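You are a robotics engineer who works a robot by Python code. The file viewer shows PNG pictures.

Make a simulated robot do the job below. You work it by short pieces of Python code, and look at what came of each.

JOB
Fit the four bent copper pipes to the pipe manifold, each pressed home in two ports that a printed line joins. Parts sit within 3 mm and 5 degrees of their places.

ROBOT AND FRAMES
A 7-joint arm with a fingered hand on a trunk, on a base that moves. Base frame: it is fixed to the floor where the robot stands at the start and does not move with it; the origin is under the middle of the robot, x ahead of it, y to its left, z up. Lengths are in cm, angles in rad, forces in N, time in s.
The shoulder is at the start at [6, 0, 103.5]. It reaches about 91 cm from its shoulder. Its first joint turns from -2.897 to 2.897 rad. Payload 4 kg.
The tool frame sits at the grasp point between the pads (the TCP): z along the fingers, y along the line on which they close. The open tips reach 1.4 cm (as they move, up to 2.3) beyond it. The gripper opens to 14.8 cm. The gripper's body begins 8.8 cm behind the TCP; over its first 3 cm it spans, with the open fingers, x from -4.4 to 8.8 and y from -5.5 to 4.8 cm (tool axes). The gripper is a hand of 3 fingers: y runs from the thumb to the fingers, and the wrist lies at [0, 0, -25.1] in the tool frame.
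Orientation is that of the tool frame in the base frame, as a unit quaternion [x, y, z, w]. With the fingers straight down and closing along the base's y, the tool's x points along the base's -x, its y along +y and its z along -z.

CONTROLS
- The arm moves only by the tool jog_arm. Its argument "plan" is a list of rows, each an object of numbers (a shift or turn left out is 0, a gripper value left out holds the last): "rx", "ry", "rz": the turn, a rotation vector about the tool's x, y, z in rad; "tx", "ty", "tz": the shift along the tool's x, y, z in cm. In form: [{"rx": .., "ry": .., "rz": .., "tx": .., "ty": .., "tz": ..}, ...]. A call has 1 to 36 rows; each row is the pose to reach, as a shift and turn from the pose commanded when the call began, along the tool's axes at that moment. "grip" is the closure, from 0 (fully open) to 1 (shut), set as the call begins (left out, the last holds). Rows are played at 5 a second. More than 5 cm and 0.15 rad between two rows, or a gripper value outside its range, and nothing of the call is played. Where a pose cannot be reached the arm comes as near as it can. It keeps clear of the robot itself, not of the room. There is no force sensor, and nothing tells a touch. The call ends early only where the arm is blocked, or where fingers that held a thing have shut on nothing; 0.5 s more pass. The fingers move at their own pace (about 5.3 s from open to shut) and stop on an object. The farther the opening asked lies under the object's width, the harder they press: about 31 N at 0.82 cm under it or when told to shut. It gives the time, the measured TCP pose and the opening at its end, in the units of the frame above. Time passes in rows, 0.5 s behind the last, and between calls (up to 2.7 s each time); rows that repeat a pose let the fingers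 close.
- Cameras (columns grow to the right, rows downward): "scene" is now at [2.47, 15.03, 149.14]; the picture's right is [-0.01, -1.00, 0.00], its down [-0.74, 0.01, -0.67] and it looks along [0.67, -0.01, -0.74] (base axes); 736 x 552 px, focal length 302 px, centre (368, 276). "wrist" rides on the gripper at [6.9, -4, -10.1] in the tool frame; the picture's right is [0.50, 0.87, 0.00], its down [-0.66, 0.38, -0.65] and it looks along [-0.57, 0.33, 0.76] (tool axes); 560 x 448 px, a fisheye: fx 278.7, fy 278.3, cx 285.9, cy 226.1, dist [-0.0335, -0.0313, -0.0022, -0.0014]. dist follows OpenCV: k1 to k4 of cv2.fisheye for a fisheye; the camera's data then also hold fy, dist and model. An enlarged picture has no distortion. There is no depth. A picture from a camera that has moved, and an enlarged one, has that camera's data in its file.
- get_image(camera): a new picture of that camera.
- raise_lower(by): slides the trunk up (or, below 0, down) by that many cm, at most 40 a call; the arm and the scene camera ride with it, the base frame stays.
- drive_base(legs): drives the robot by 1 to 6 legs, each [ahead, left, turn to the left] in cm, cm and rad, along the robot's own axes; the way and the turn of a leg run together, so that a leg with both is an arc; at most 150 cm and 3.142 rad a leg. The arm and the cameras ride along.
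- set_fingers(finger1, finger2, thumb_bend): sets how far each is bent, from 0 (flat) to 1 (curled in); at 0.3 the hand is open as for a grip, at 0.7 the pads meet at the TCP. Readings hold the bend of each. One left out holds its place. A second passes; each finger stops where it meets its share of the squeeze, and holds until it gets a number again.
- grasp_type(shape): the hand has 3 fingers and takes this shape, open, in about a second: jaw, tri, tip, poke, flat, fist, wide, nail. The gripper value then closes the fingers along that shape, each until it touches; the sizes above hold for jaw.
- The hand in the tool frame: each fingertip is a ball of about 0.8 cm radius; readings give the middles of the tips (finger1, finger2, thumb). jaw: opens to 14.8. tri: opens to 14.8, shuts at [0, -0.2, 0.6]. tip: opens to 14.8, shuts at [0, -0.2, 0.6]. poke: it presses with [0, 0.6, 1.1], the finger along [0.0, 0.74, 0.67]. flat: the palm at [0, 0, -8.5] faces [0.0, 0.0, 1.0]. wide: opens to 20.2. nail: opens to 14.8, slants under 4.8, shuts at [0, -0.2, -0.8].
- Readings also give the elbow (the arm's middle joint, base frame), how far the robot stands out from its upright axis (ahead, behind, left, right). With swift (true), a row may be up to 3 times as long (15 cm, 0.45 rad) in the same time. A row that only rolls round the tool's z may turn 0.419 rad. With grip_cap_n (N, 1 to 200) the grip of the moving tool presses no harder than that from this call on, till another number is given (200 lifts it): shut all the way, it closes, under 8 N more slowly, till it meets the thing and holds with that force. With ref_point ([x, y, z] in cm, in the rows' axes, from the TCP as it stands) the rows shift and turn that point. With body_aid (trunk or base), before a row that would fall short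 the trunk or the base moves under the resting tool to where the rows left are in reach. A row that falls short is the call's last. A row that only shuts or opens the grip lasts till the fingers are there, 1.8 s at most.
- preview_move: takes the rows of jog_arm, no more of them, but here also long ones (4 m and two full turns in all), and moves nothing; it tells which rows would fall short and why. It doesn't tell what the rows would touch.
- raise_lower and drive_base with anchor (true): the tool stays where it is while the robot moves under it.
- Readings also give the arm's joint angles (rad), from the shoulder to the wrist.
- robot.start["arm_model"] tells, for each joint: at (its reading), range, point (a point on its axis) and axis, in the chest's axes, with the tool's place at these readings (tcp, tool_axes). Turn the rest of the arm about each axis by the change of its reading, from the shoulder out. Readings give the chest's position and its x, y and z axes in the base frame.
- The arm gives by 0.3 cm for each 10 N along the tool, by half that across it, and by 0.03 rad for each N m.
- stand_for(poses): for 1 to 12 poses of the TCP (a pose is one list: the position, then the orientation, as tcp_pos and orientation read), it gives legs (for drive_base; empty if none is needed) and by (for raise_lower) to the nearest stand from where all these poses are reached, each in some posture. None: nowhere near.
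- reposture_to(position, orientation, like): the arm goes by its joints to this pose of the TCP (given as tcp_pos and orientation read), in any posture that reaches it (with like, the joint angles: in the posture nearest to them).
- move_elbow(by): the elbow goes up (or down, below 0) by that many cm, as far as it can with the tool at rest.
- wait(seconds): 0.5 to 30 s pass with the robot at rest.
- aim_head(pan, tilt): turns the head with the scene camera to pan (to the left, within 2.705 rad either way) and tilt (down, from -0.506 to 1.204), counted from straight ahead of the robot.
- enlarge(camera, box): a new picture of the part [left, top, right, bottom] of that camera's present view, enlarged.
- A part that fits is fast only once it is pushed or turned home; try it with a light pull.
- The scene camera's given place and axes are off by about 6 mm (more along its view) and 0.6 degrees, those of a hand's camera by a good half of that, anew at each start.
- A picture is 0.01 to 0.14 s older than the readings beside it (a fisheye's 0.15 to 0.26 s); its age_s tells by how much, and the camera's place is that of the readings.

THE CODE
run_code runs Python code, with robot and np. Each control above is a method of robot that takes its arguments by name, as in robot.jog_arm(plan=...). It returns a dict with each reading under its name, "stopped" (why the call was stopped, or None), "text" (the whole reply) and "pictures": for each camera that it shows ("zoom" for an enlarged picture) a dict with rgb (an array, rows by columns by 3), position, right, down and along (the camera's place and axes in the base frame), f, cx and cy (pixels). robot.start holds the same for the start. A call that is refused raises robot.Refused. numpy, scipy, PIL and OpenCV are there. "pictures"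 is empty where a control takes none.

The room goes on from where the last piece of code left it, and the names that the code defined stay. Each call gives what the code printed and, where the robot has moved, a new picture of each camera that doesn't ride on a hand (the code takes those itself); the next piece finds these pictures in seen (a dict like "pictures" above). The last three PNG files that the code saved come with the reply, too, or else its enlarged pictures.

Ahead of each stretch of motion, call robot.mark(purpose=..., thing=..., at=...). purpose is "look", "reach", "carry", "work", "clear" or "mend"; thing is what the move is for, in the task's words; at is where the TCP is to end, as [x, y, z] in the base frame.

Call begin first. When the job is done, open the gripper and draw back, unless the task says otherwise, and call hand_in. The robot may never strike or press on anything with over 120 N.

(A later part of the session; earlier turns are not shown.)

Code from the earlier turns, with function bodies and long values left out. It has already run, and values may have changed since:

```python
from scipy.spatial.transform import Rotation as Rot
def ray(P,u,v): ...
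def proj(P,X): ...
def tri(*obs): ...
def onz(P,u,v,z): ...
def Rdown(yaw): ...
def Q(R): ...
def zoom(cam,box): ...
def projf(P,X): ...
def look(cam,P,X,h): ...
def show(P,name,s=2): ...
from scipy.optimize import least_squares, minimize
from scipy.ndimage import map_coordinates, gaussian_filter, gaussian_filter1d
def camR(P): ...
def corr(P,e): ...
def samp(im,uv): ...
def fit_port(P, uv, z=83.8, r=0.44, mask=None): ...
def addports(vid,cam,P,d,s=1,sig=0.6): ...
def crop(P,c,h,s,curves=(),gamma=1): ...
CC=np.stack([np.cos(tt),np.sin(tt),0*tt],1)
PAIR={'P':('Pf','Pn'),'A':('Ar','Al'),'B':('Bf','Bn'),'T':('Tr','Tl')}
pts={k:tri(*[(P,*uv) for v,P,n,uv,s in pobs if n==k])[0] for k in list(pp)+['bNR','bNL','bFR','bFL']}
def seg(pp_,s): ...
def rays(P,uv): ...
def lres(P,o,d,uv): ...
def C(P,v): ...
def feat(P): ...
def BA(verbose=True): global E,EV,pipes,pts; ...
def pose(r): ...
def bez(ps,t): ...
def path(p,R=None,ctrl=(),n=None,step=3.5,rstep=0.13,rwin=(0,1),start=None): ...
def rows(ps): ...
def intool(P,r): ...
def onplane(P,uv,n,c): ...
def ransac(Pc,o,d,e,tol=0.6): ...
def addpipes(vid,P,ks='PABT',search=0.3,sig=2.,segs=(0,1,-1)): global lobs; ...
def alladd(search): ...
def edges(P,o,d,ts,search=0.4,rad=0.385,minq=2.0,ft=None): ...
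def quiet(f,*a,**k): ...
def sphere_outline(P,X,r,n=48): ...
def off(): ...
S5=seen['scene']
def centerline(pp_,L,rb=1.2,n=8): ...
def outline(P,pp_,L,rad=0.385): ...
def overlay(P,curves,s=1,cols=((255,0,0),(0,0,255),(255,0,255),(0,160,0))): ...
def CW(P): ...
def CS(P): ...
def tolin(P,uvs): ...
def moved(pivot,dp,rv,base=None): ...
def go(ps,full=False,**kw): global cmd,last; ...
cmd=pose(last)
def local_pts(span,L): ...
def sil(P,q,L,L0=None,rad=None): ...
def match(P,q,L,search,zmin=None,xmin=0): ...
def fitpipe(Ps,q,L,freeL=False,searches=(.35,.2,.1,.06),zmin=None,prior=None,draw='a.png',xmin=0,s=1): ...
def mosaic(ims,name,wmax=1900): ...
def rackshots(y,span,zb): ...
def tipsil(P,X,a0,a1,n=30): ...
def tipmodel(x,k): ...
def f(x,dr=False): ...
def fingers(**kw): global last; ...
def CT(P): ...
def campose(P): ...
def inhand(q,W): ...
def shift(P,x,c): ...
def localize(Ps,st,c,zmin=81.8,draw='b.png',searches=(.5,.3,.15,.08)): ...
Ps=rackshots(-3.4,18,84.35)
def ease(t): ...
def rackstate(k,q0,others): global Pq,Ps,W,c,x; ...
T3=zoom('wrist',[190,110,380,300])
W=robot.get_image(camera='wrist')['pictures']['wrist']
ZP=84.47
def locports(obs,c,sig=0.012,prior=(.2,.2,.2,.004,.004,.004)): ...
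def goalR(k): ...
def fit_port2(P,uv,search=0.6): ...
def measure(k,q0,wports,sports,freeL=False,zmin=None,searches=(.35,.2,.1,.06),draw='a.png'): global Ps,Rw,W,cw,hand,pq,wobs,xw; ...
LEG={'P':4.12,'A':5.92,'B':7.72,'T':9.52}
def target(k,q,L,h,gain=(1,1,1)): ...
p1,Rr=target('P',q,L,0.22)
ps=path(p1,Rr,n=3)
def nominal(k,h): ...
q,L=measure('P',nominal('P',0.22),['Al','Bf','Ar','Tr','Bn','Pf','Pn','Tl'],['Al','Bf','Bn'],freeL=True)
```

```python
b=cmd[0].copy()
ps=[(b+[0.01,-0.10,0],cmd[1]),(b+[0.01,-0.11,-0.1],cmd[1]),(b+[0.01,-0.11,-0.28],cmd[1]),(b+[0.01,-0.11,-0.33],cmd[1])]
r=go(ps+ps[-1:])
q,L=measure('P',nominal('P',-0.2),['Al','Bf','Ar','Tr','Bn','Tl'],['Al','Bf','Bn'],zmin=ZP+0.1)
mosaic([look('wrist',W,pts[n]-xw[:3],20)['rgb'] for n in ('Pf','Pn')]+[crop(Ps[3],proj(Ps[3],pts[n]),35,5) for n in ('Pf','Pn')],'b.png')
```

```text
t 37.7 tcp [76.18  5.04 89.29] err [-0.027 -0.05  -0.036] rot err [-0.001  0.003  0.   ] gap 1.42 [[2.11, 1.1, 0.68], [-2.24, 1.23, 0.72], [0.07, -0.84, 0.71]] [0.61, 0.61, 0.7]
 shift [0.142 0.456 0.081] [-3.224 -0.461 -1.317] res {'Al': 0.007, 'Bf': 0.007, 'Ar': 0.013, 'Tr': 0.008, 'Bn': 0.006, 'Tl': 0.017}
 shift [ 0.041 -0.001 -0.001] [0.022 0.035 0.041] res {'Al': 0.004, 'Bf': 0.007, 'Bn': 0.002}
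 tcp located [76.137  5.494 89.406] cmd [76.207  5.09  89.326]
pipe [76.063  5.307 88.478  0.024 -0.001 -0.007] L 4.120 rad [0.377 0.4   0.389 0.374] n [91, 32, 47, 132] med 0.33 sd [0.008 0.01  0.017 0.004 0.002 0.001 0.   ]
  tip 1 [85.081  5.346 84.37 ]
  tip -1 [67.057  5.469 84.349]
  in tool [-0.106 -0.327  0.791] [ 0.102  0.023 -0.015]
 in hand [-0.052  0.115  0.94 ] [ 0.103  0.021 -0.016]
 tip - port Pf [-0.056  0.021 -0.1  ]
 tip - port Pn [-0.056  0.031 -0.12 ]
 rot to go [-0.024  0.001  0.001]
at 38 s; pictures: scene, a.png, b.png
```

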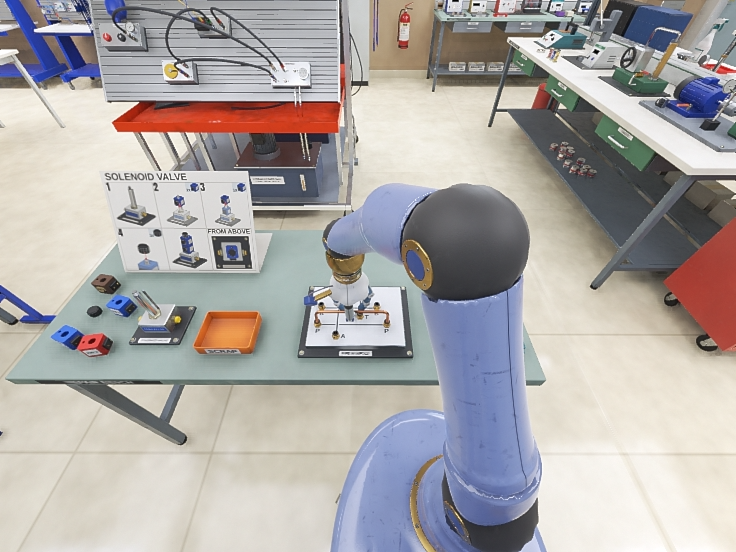

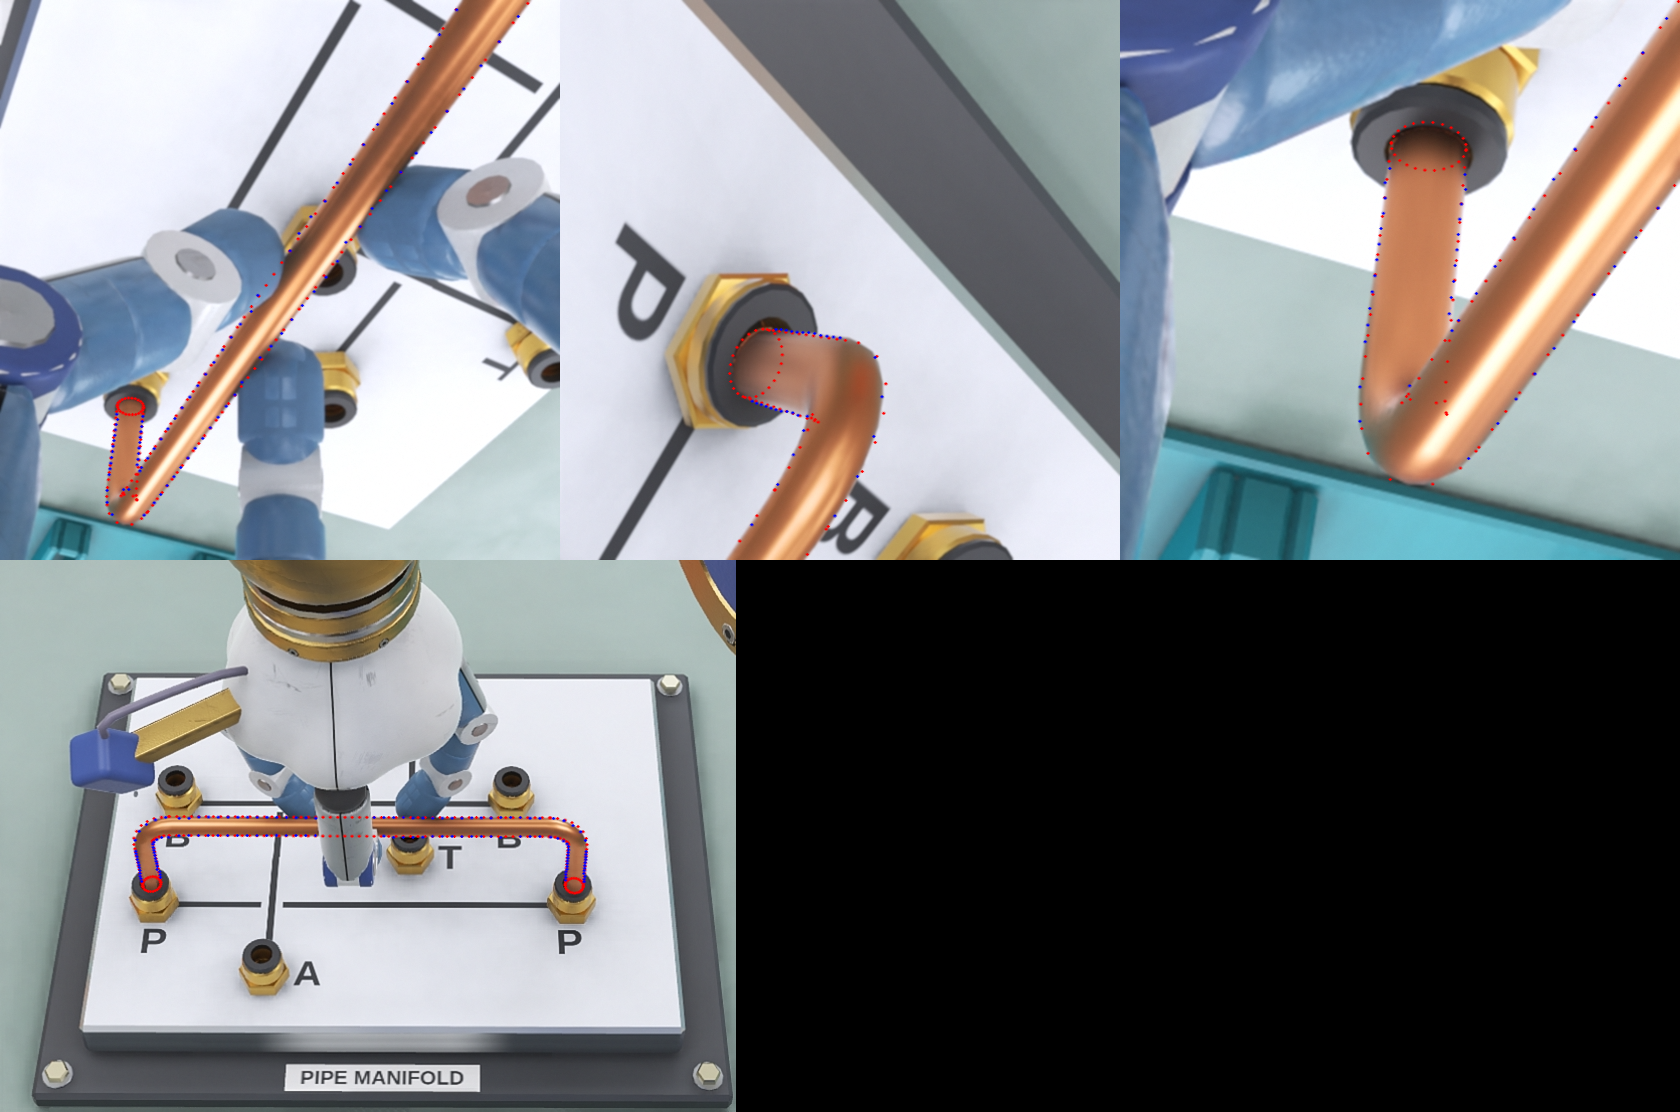

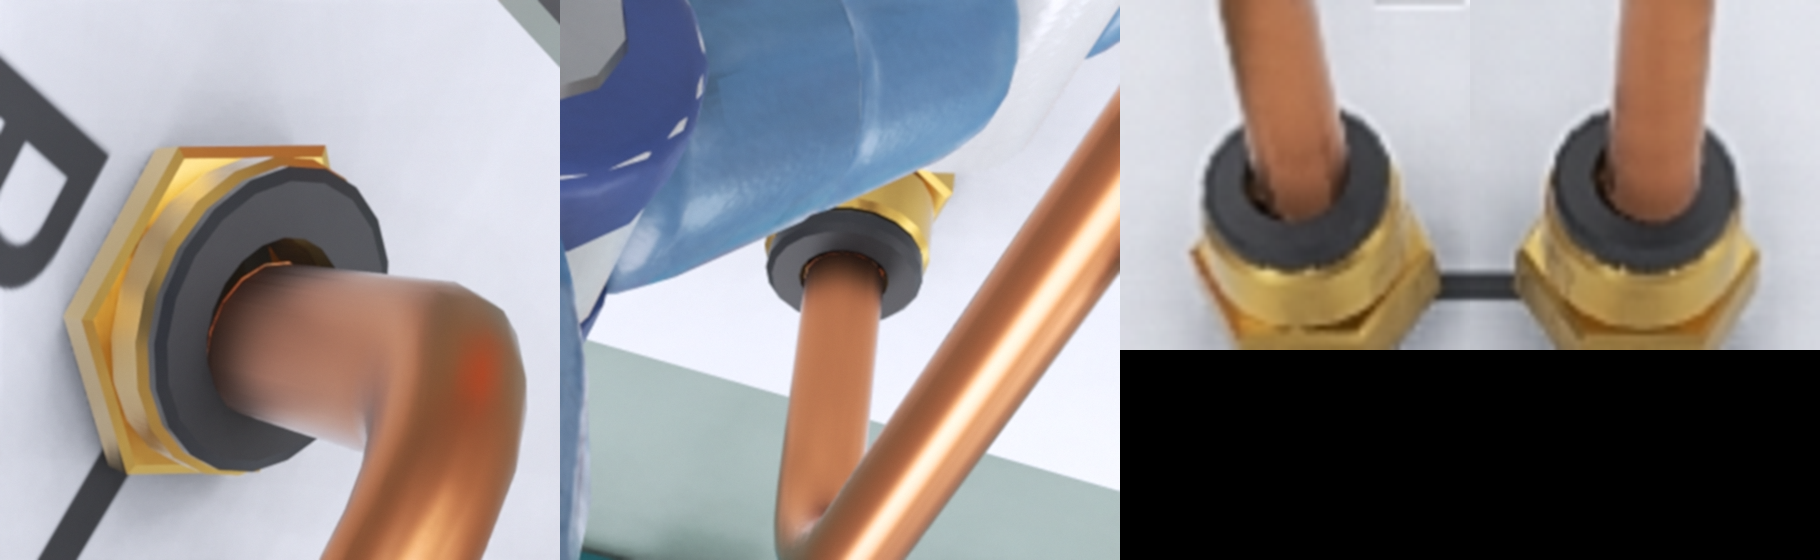

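```python
b=cmd[0].copy()
ps=[(b+[0.08,0,0],cmd[1]),(b+[0.08,0,-0.15],cmd[1]),(b+[0.08,0.02,-0.4],cmd[1]),(b+[0.08,0.04,-0.55],cmd[1])]
r=go(ps+ps[-1:])
q,L=measure('P',nominal('P',-0.55),['Al','Bf','Ar','Tr','Bn','Tl'],['Al','Bf','Bn'],zmin=ZP+0.1)
def mouths(k):mosaic([look('wrist',W,pts[n]-xw[:3],20)['rgb'] for n in PAIR[k]]+[crop(Ps[3],proj(Ps[3],pts[n]),35,5) for n in PAIR[k]],'b.png')
mouths('P')
```

```text
t 39.0 tcp [76.29  5.05 88.97] err [ 0.003 -0.08   0.194] rot err [-0.001  0.003  0.   ] gap 1.42 [[2.11, 1.1, 0.68], [-2.24, 1.23, 0.72], [0.07, -0.84, 0.71]] [0.61, 0.61, 0.7]
 shift [-0.044  0.6    0.151] [-2.262  1.69  -3.33 ] res {'Al': 0.007, 'Bf': 0.007, 'Ar': 0.011, 'Tr': 0.012, 'Bn': 0.005, 'Tl': 0.013}
 shift [ 0.033 -0.002  0.001] [0.026 0.031 0.068] res {'Al': 0.006, 'Bf': 0.009, 'Bn': 0.002}
 tcp located [76.264  5.549 88.896] cmd [76.287  5.13  88.776]
pipe [76.185  5.34  87.914  0.02   0.004 -0.007] L 4.120 rad [0.378 0.397 0.392 0.375] n [81, 27, 39, 121] med 0.24 sd [0.01  0.01  0.017 0.005 0.002 0.001 0.   ]
  tip 1 [85.182  5.362 83.761]
  tip -1 [67.158  5.486 83.83 ]
  in tool [-0.089 -0.369  1.032] [ 0.098  0.018 -0.015]
 in hand [-0.055  0.133  0.996] [ 0.099  0.016 -0.016]
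 tip - port Pf [ 0.045  0.037 -0.709]
 tip - port Pn [ 0.045  0.048 -0.64 ]
 rot to go [-0.02  -0.004  0.001]
at 39 s; pictures: scene, a.png, b.png
```

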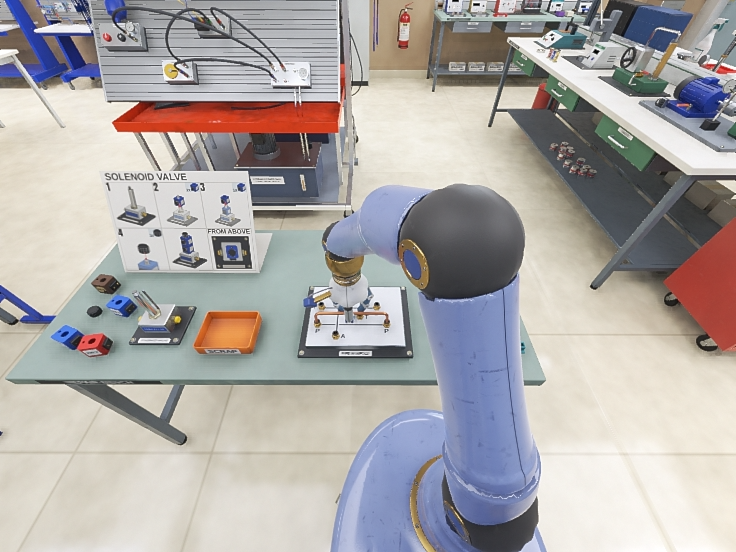

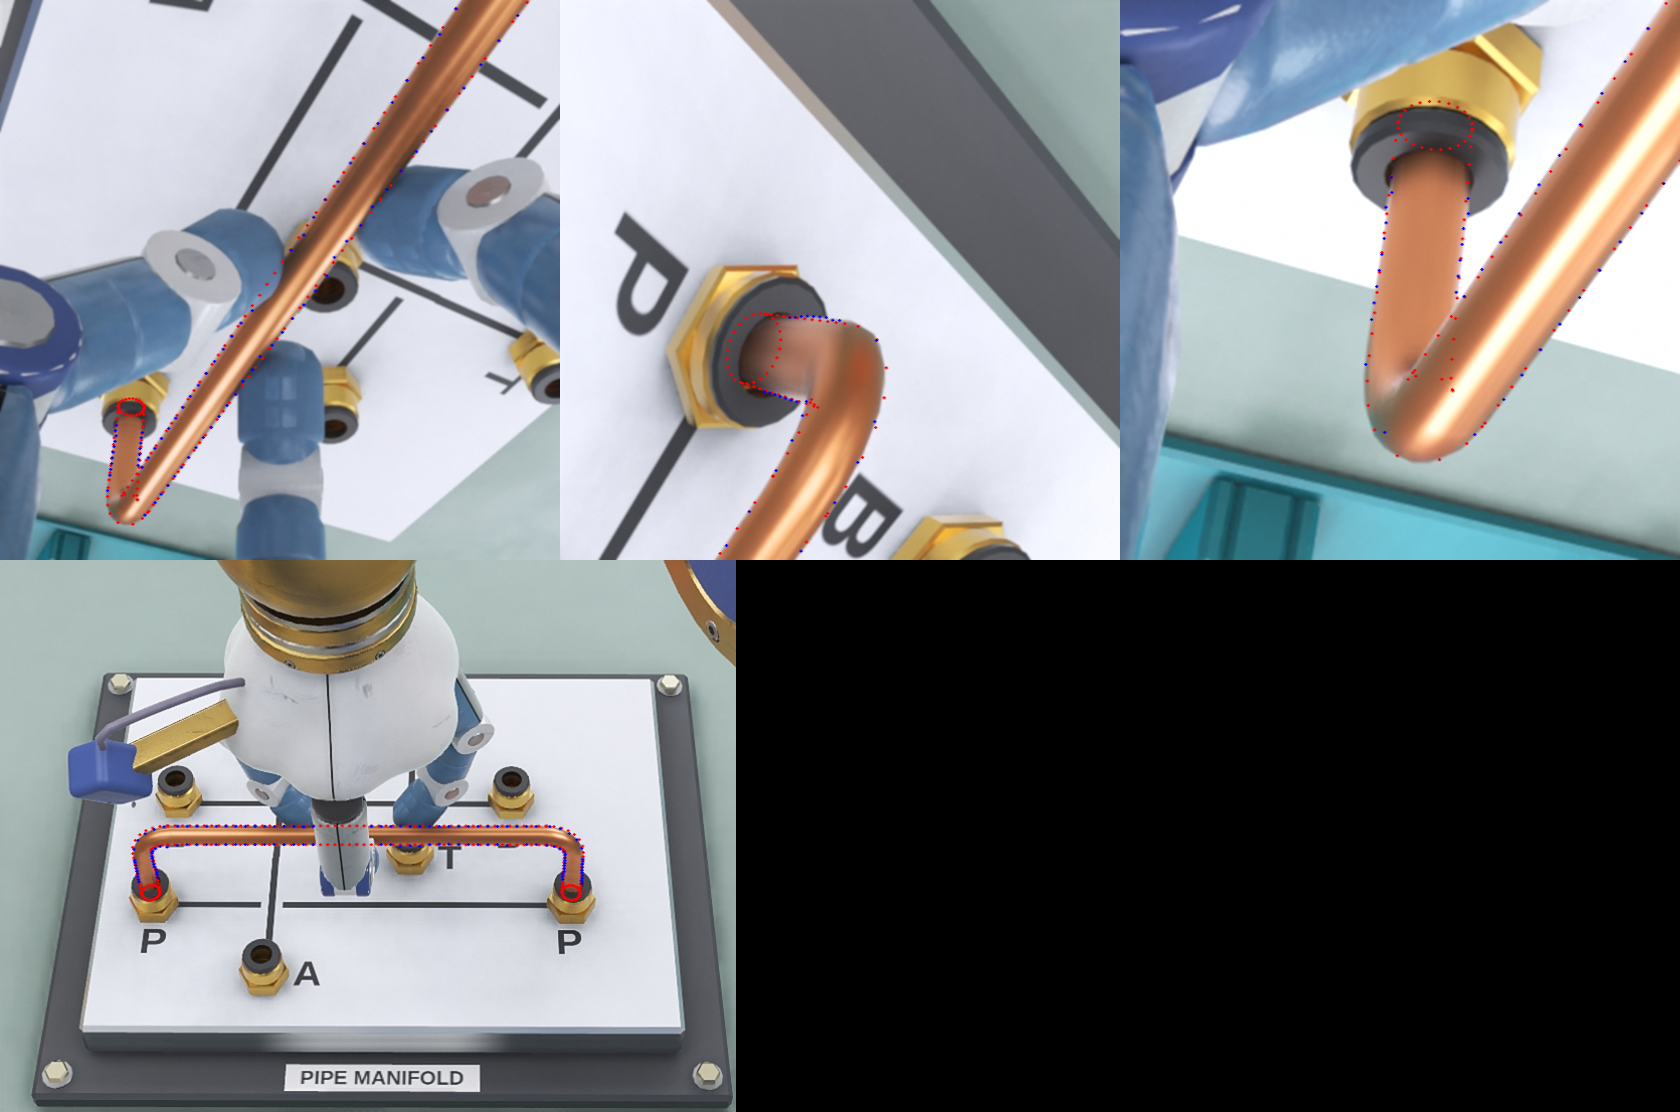

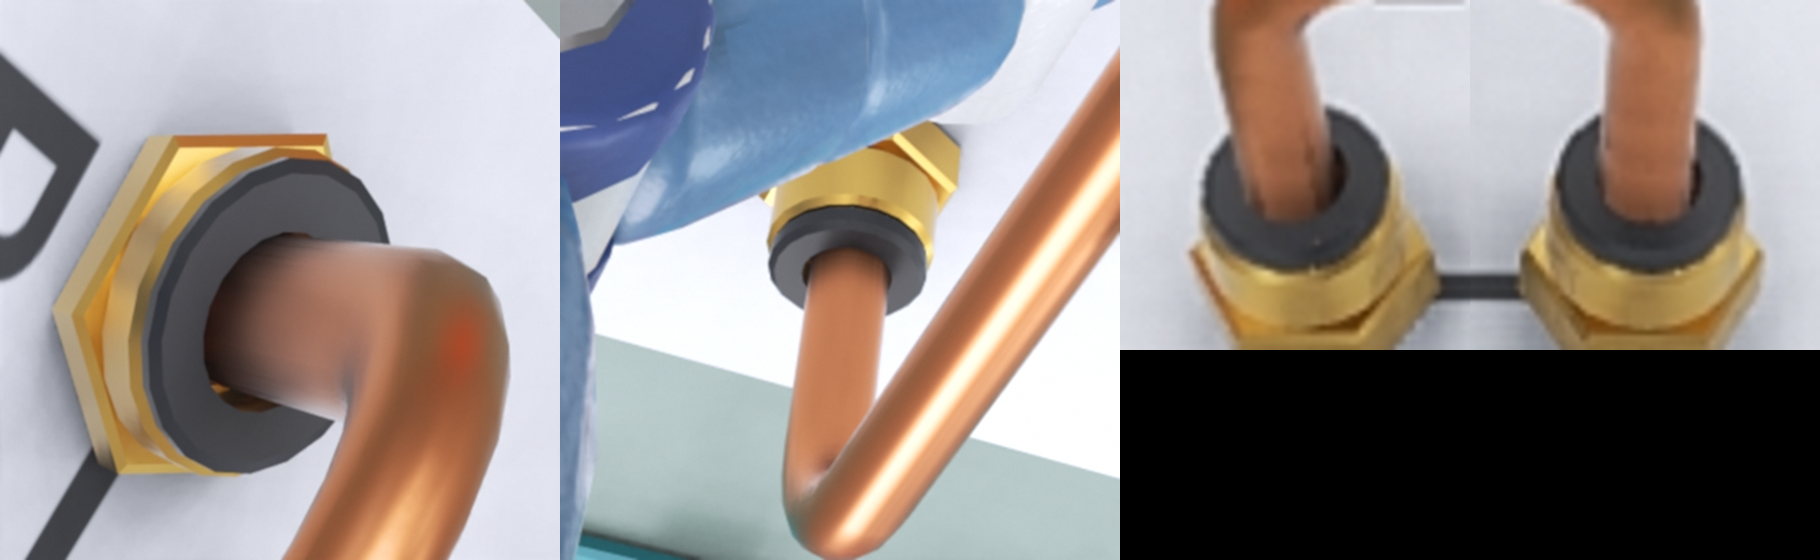

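```python
print('block top z',onplane(Ps[3],(400,325),[0,1,0],5.39))
robot.mark(purpose='work',thing='press the longest pipe home in the P ports',at=[76.25,5.1,87.8])
ps=path(cmd[0]+[-0.04,0.02,-0.6],n=3)
r=go(ps+ps[-1:])
q,L=measure('P',nominal('P',-1.15),['Al','Bf','Ar','Tr','Bn','Tl'],['Al','Bf','Bn'],zmin=ZP+0.1)
```

```text
block top z [74.484  5.39  84.317]
t 39.9 tcp [76.31  5.09 88.18] err [ 0.063 -0.06   0.004] rot err [0.001 0.003 0.   ] gap 1.42 [[2.11, 1.1, 0.68], [-2.24, 1.23, 0.72], [0.07, -0.84, 0.71]] [0.61, 0.61, 0.7]
 shift [-0.121  0.53   0.146] [-2.34   2.002 -0.936] res {'Al': 0.01, 'Bf': 0.006, 'Ar': 0.012, 'Tr': 0.017, 'Bn': 0.004, 'Tl': 0.006}
 shift [ 0.032 -0.003  0.003] [0.016 0.006 0.035] res {'Al': 0.004, 'Bf': 0.004, 'Bn': 0.0}
 tcp located [76.27   5.515 88.32 ] cmd [76.247  5.15  88.176]
pipe [76.19   5.216 87.142  0.077  0.004 -0.007] L 4.120 rad [0.386 0.396 0.399 0.374] n [77, 21, 33, 107] med 0.38 sd [0.013 0.01  0.018 0.008 0.003 0.002 0.   ]
  tip 1 [85.187  5.471 82.997]
  tip -1 [67.163  5.591 83.072]
  in tool [-0.101 -0.202  1.028] [ 0.153  0.017 -0.016]
 in hand [-0.05   0.207  1.199] [ 0.154  0.016 -0.017]
 tip - port Pf [ 0.05   0.146 -1.473]
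 tip - port Pn [ 0.05   0.154 -1.397]
 rot to go [-0.077 -0.004  0.001]
at 40 s; pictures: scene, a.png
```

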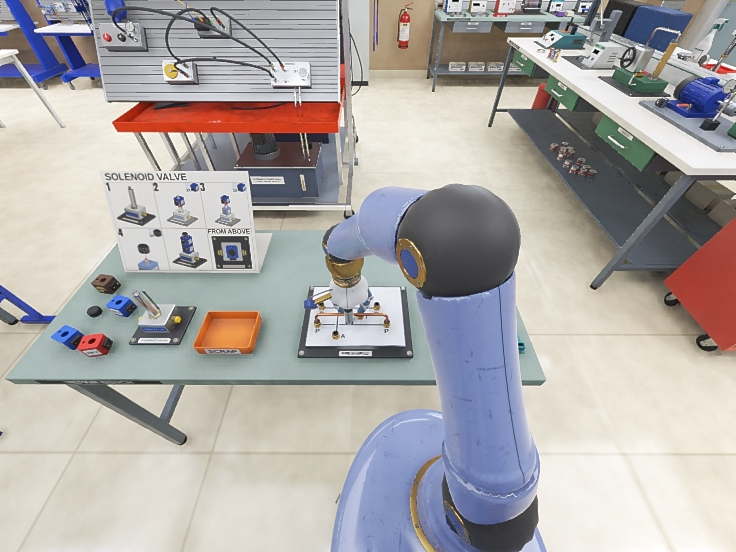

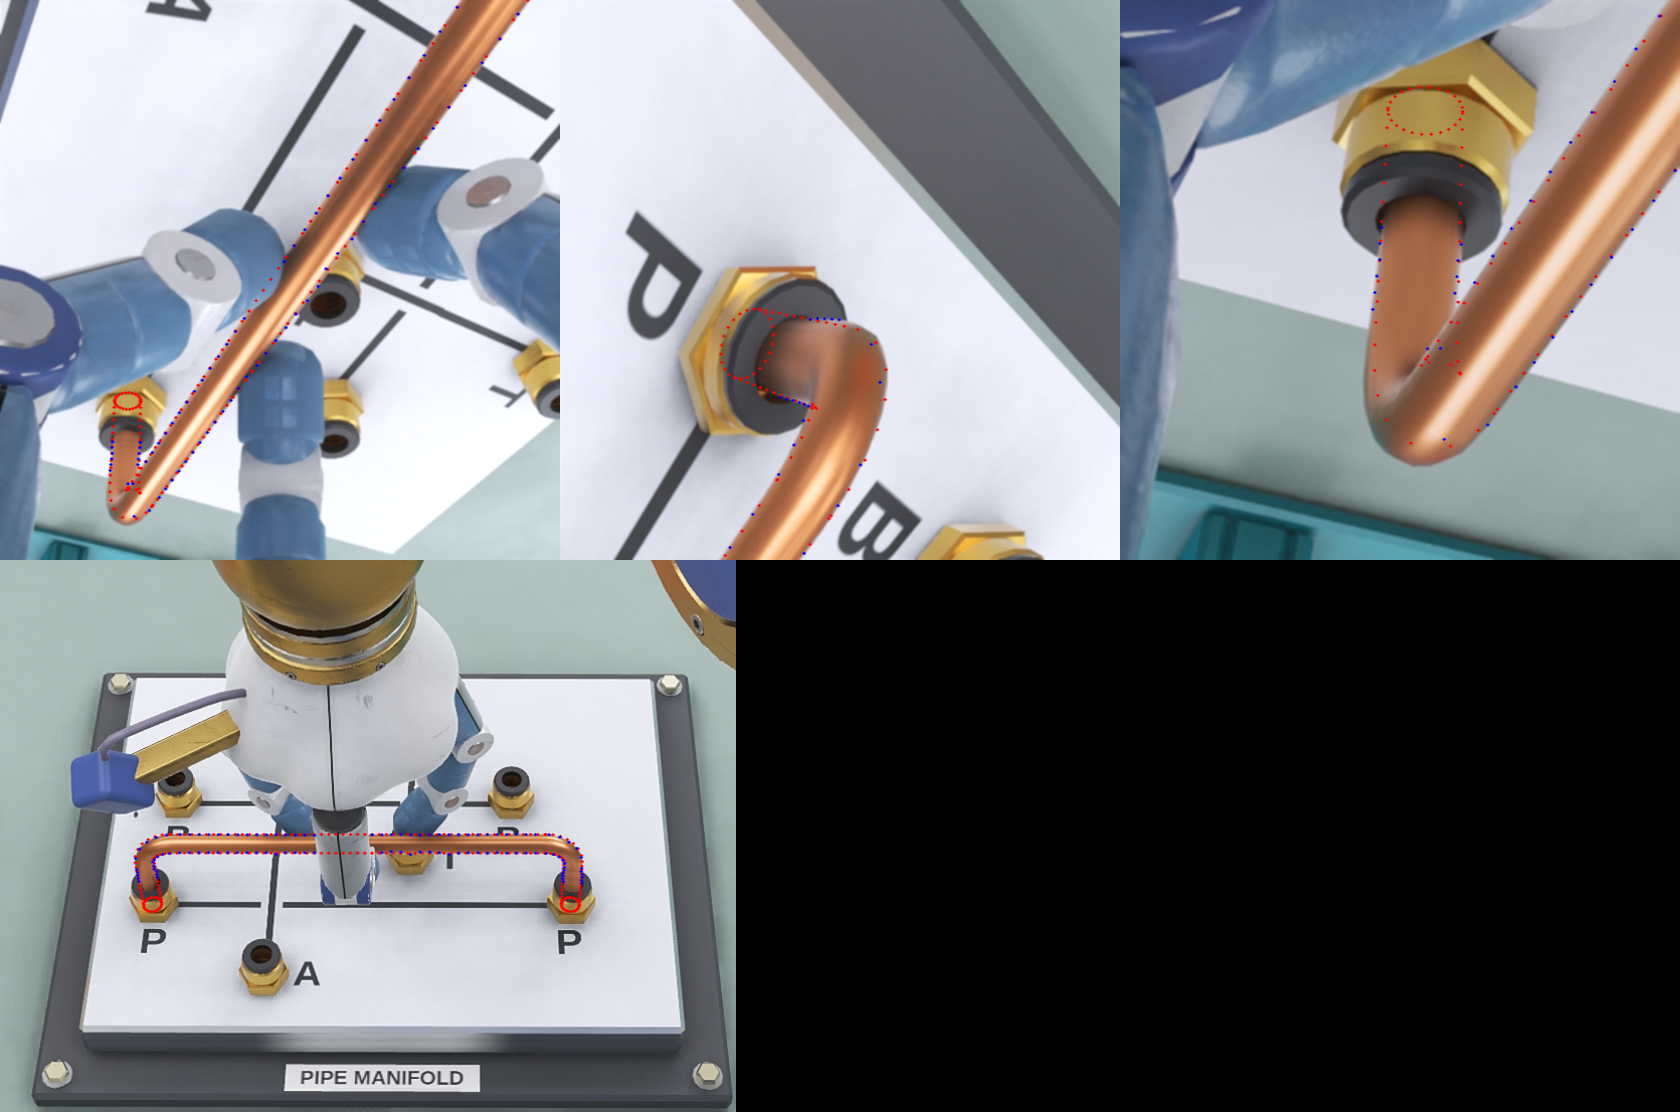

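```python
print('block top z',onplane(Ps[3],(450,345),[0,1,0],5.41))
def depth(k,h0,Pl=None,draw=None):
    H=CS(look('scene',S5,[76,3,86],61));H=shift(H,np.array([.035,0,0,0,0,0]),np.zeros(3))
    qn=nominal(k,h0);Rn=goalR(k)
    def prior(q):
        e=Rot.from_matrix(Rn.T@Rot.from_rotvec(q[3:6]).as_matrix()).as_rotvec();d=Rn.T@(q[:3]-qn[:3])
        return np.repeat([d[1]/.02,e[0]/.004,e[2]/.002],40)
    q,L=quiet(fitpipe,[H]+(Pl or []),qn,LEG[k],zmin=ZP+.1,prior=prior,draw=draw)
    print('depth',k,[round(float(ZP-(seg(q,s)[0]+seg(q,s)[1]*L)[2]),3) for s in(1,-1)],q[:6])
    return q
depth('P',-1.25)
Tb=Ps[0]
ps=path(cmd[0]+[-0.02,0.0,-0.5],n=3)
r=go(ps+ps[-1:])
depth('P',-1.6,draw='b.png')
Tc=zoom('wrist',[190,110,380,300]);mosaic([Tb['rgb'],Tc['rgb'],(Tb['rgb']//2+Tc['rgb']//2)],'a.png')
```

```text
block top z [72.351  5.41  82.79 ]
depth P [1.247, 1.195] [76.184  5.381 87.369  0.     0.003 -0.006]
t 40.8 tcp [76.22  5.16 87.81] err [-0.007  0.01   0.134] rot err [-0.001  0.001  0.   ] gap 1.42 [[2.11, 1.1, 0.68], [-2.24, 1.23, 0.72], [0.07, -0.84, 0.71]] [0.61, 0.61, 0.7]
depth P [1.497, 1.528] [76.123  5.382 87.078  0.    -0.002 -0.006]
at 41 s; pictures: scene, b.png, a.png
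```

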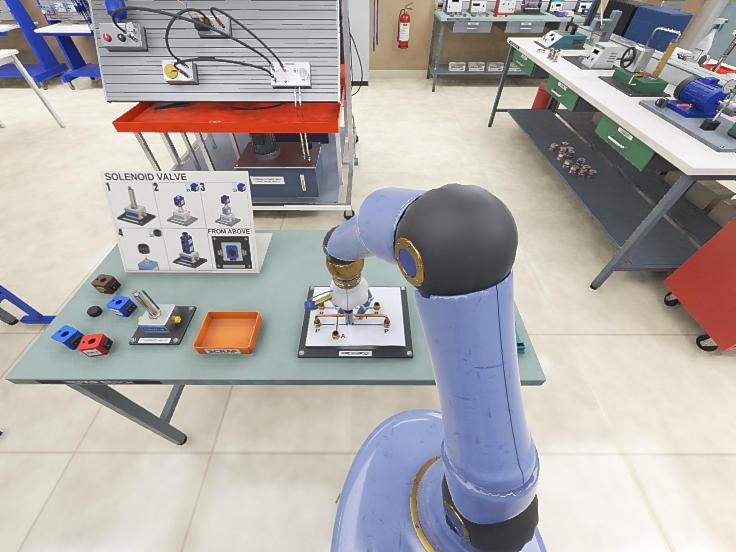

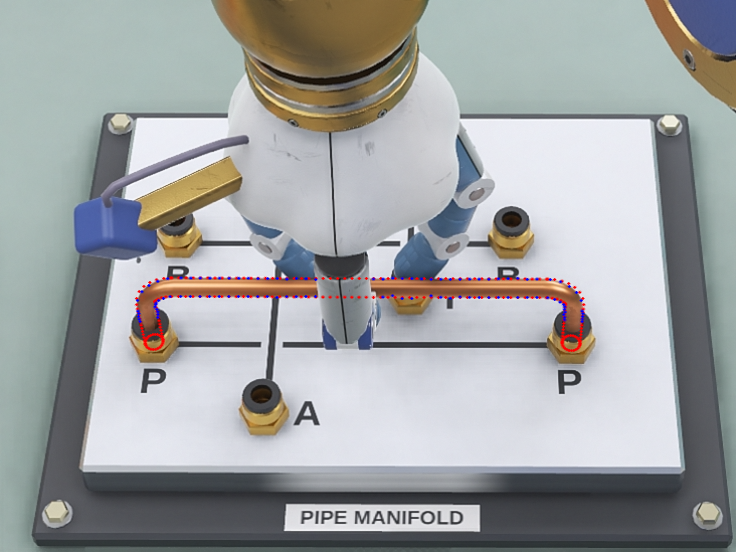

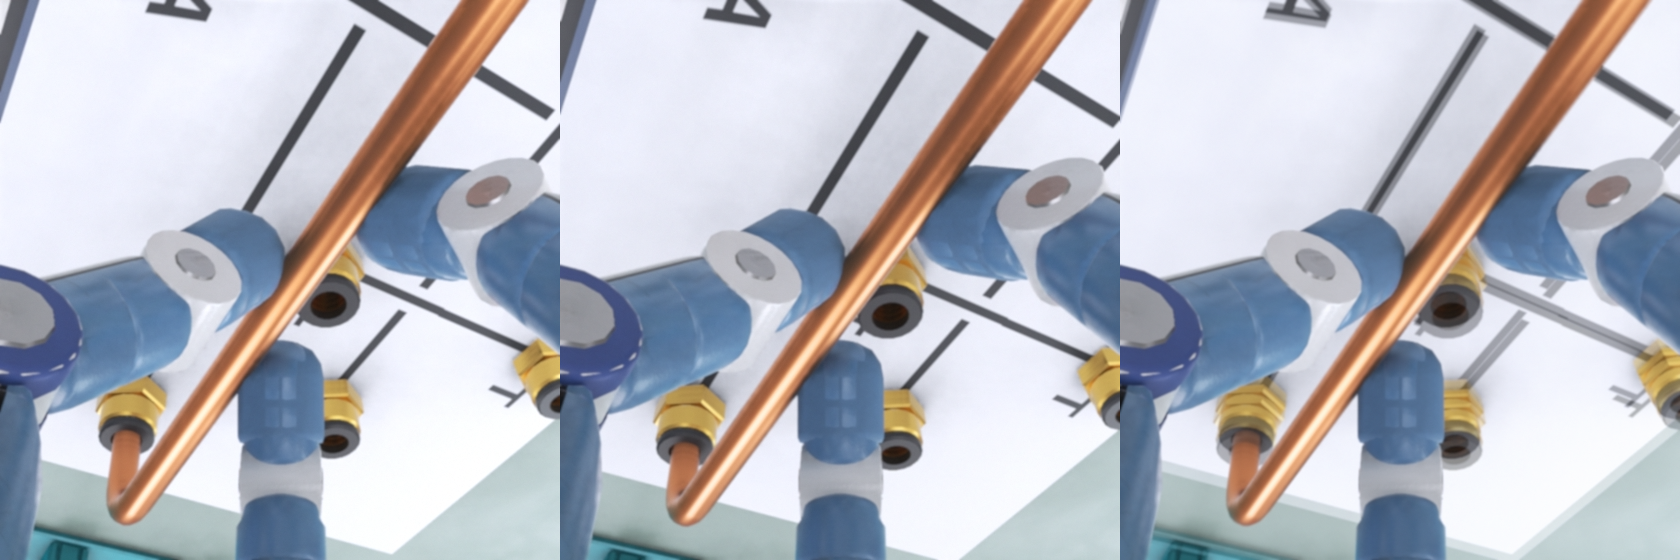

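```python
ps=path(cmd[0]+[0,0.0,-0.4],n=3)
r=go(ps+ps[-1:])
depth('P',-1.6,draw='b.png')
Td=zoom('wrist',[190,110,380,300]);mosaic([Tc['rgb'],Td['rgb'],(Tb['rgb']//2+Td['rgb']//2)],'a.png')
```

```text
t 42.1 tcp [76.25  4.98 87.26] err [ 0.023 -0.17  -0.016] rot err [-0.001  0.001  0.   ] gap 1.77 [[2.11, 1.49, 0.64], [-2.21, 1.49, 0.64], [-0.04, -0.85, 0.45]] [0.6, 0.6, 0.68]
depth P [1.495, 1.523] [76.113  5.381 87.081 -0.    -0.002 -0.006]
at 42 s; pictures: scene, b.png, a.png
```

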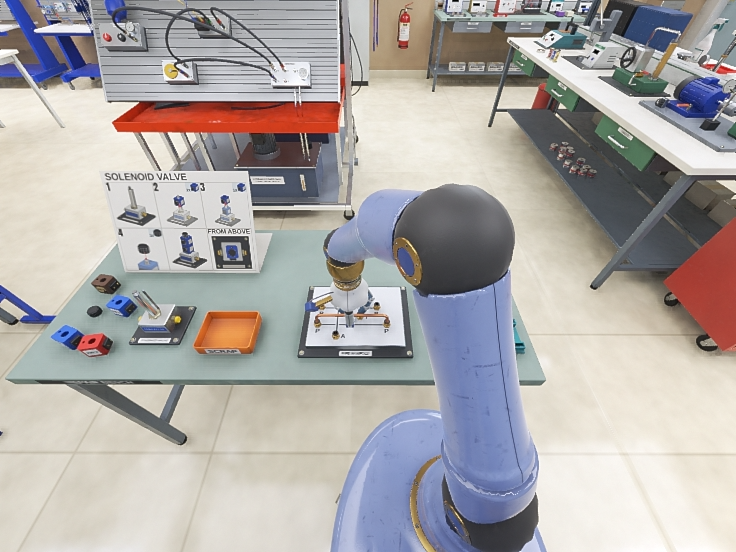

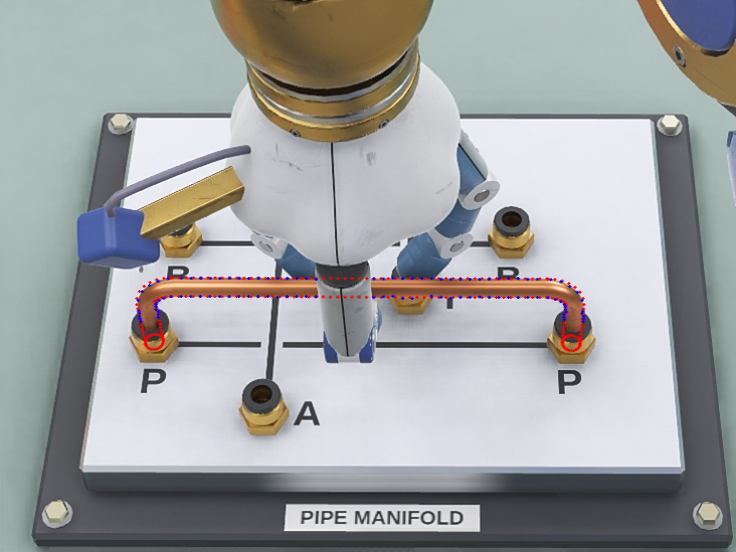

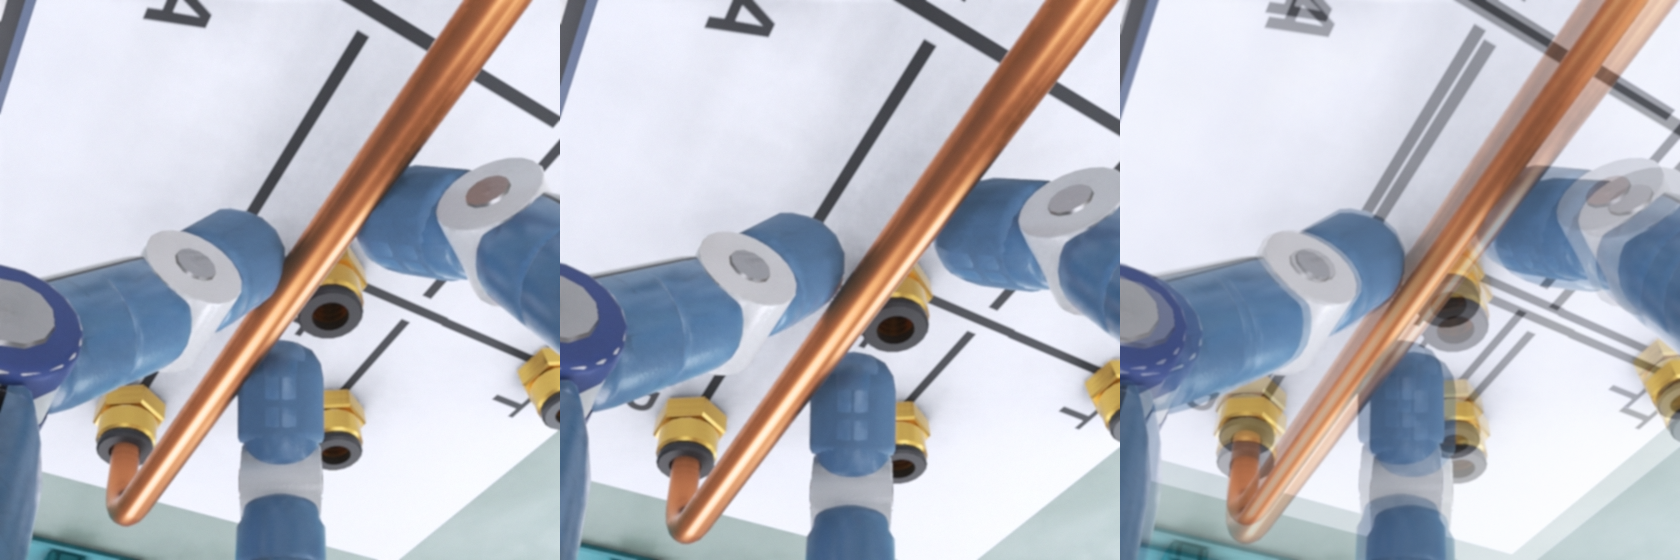

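```python
robot.mark(purpose='work',thing='light pull on the pipe in the P ports',at=[76.2,5.15,88.1])
ps=path(cmd[0]+[0,0.0,0.85],n=4)
r=go(ps+ps[-1:])
depth('P',-1.3,draw='b.png')
Te=zoom('wrist',[190,110,380,300]);mosaic([Td['rgb'],Te['rgb'],(Tb['rgb']//2+Te['rgb']//2)],'a.png')
```

```text
t 43.6 tcp [76.11  4.98 88.14] err [-0.117 -0.17   0.014] rot err [-0.001  0.001  0.   ] gap 1.46 [[2.1, 1.3, 0.65], [-2.17, 1.22, 0.69], [0.0, -0.78, 0.56]] [0.61, 0.6, 0.7]
depth P [0.665, 0.84] [76.108  5.381 87.838 -0.    -0.01  -0.006]
at 44 s; pictures: scene, b.png, a.png
```

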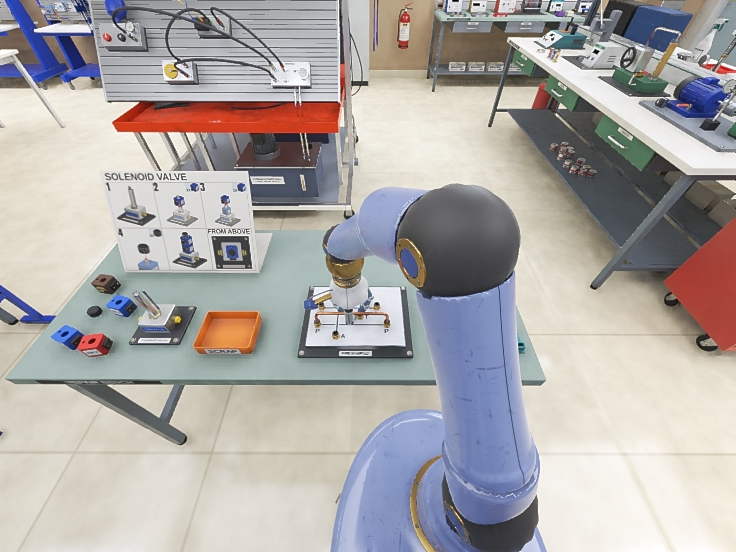

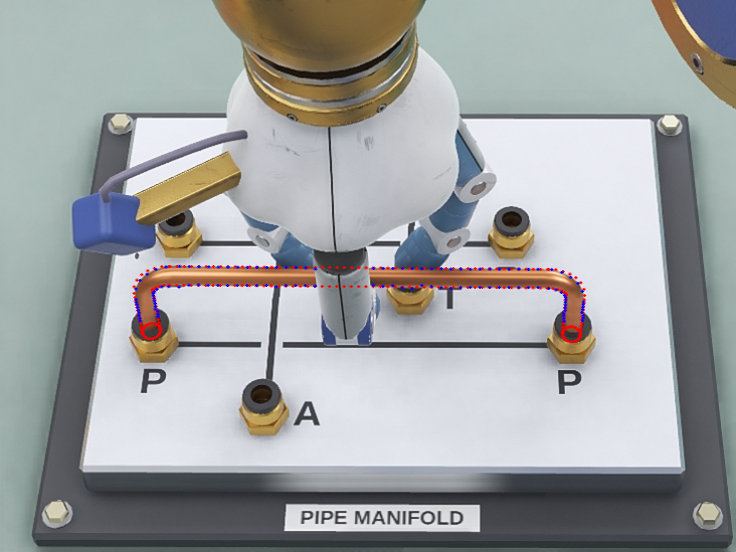

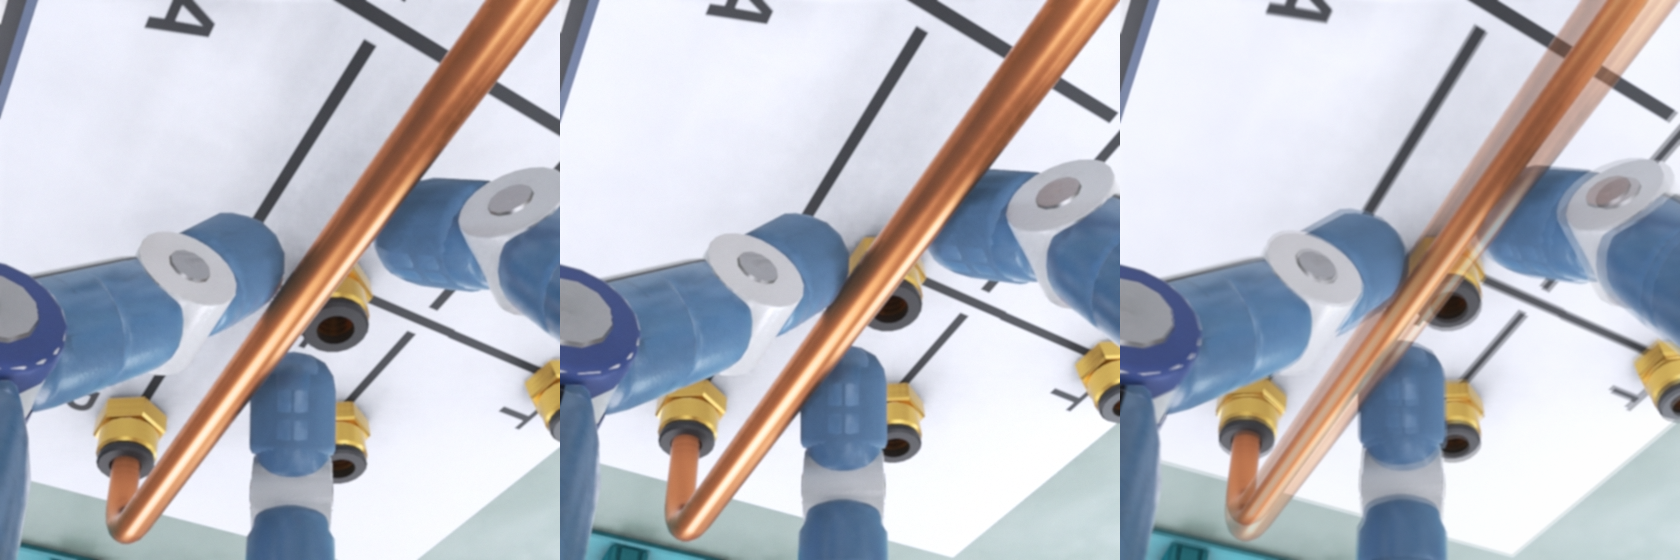

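```python
robot.mark(purpose='work',thing='press the longest pipe home in the P ports',at=[76.15,4.8,88.4])
r=go(path(cmd[0]+[0,0.0,-0.8],n=3))
fingers(finger1=0.59,finger2=0.59,thumb_bend=0.65)
depth('P',-1.5)
ps=path(np.array([76.15,4.82,88.95]),Rdown(-0.006),ctrl=[cmd[0]+[0,0,1.5]],n=5)
r=go(ps,grip_cap_n=200)
fingers(finger1=0.695,finger2=0.695,thumb_bend=0.695)
q,L=measure('P',nominal('P',-1.5),['Al','Bf','Ar','Tr','Bn','Tl'],['Al','Bf','Bn'],zmin=ZP+0.1)
depth('P',-1.5);
```

```text
t 44.7 tcp [76.08  5.13 87.34] err [-0.147 -0.02   0.014] rot err [-0.001  0.001  0.   ] gap 1.51 [[2.1, 1.3, 0.65], [-2.22, 1.23, 0.64], [-0.03, -0.88, 0.6]] [0.61, 0.61, 0.69]
t 45.5 None tcp [76.1, 5.13, 87.35] gap 2.49 [[2.48, 1.36, 0.58], [-2.41, 1.47, 0.65], [-0.02, -1.71, 0.55]] [0.59, 0.59, 0.65] fingers
depth P [1.492, 1.606] [76.11   5.382 87.041 -0.    -0.006 -0.006]
t 46.8 tcp [76.14  4.63 88.94] err [-0.01 -0.19 -0.01] rot err [-0.002  0.002 -0.004] gap 2.5 [[2.48, 1.36, 0.58], [-2.41, 1.47, 0.65], [-0.02, -1.71, 0.55]] [0.59, 0.59, 0.65]
t 48.1 None tcp [76.06, 4.59, 88.97] gap 0.1 [[0.65, 0.48, 0.6], [-0.84, 0.5, 0.56], [0.07, -1.0, 0.66]] [0.7, 0.69, 0.69] fingers
Traceback (most recent call last):
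  File "code49", line 9, in <module>
    q,L=measure('P',nominal('P',-1.5),['Al','Bf','Ar','Tr','Bn','Tl'],['Al','Bf','Bn'],zmin=ZP+0.1)
        ~~~~~~~^^^^^^^^^^^^^^^^^^^^^^^^^^^^^^^^^^^^^^^^^^^^^^^^^^^^^^^^^^^^^^^^^^^^^^^^^^^^^^^^^^^^
  File "code41", line 25, in measure
    P=CW(look('wrist',W,pts[n]-xw[:3],32));uv,s=fit_port2(P,proj(P,pts[n]-xw[:3]))
                                                ~~~~~~~~~^^^^^^^^^^^^^^^^^^^^^^^^^
  File "code41", line 7, in fit_port2
    g0=np.percentile(v,60)
IndexError: index -1 is out of bounds for axis 0 with size 0
at 48 s; pictures: scene, 252_zoom.png, 253_zoom.png, 254_zoom.png
```

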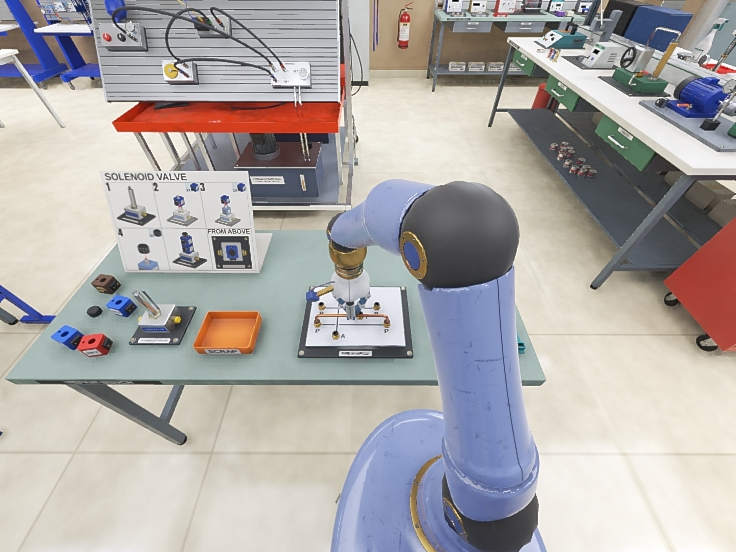

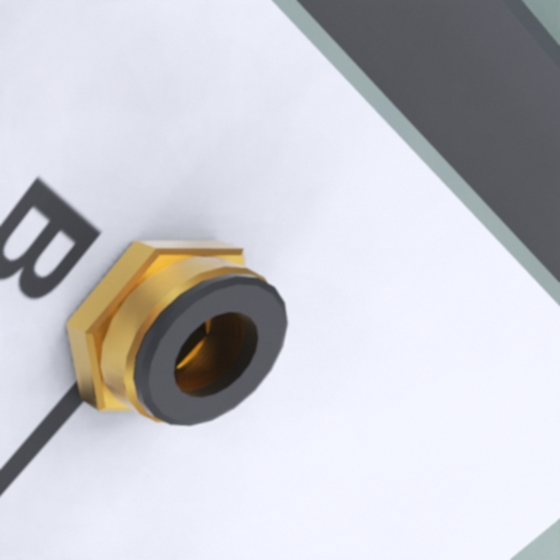

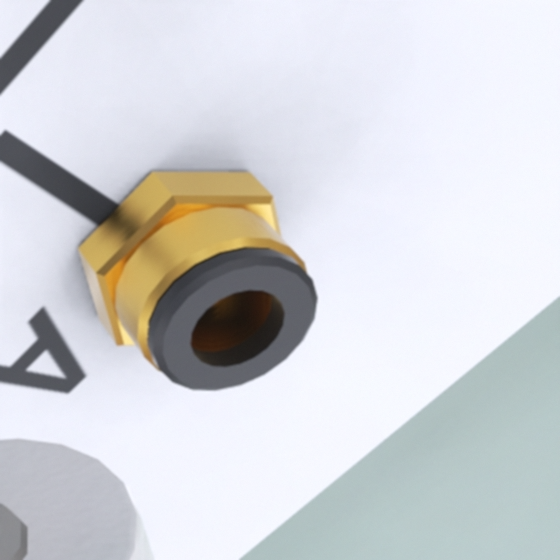

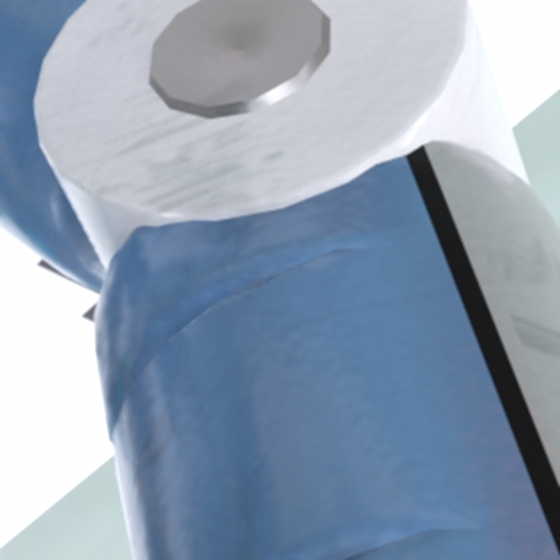

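```python
_fp2=fit_port2
def fit_port2(P,uv,search=0.6):
    try:return _fp2(P,uv,search)
    except IndexError:return np.array(uv),0
q,L=measure('P',nominal('P',-1.5),['Al','Bf','Ar','Tr','Bn','Tl','Pf','Pn'],['Al','Bf','Bn'],zmin=ZP+0.1)
depth('P',-1.5);
```

```text
shift [0.045 0.453 0.029] [-4.175  1.002 -1.035] res {'Al': 0.003, 'Bf': 0.007, 'Ar': 0.008, 'Bn': 0.006, 'Pf': 0.027}
 shift [ 0.034 -0.013 -0.   ] [0.024 0.035 0.055] res {'Al': 0.005, 'Bf': 0.007, 'Bn': 0.004}
 tcp located [76.049  5.129 88.942] cmd [76.15  4.82 88.95]
pipe [76.135  5.445 87.044 -0.002  0.    -0.008] L 4.120 rad [0.379 0.387 0.387 0.379] n [50, 17, 26, 104] med 0.26 sd [0.011 0.007 0.013 0.007 0.002 0.001 0.   ]
  tip 1 [85.145  5.362 82.919]
  tip -1 [67.121  5.508 82.928]
  in tool [ 0.065 -0.86   1.925] [-0.    -0.    -0.004]
 in hand [ 0.089 -0.328  1.897] [ 0.003  0.003 -0.003]
 tip - port Pf [ 0.008  0.037 -1.551]
 tip - port Pn [ 0.008  0.07  -1.542]
 rot to go [ 0.002 -0.     0.002]
depth P [1.634, 1.679] [76.12   5.382 86.934 -0.    -0.002 -0.006]
at 48 s; pictures: a.png
```

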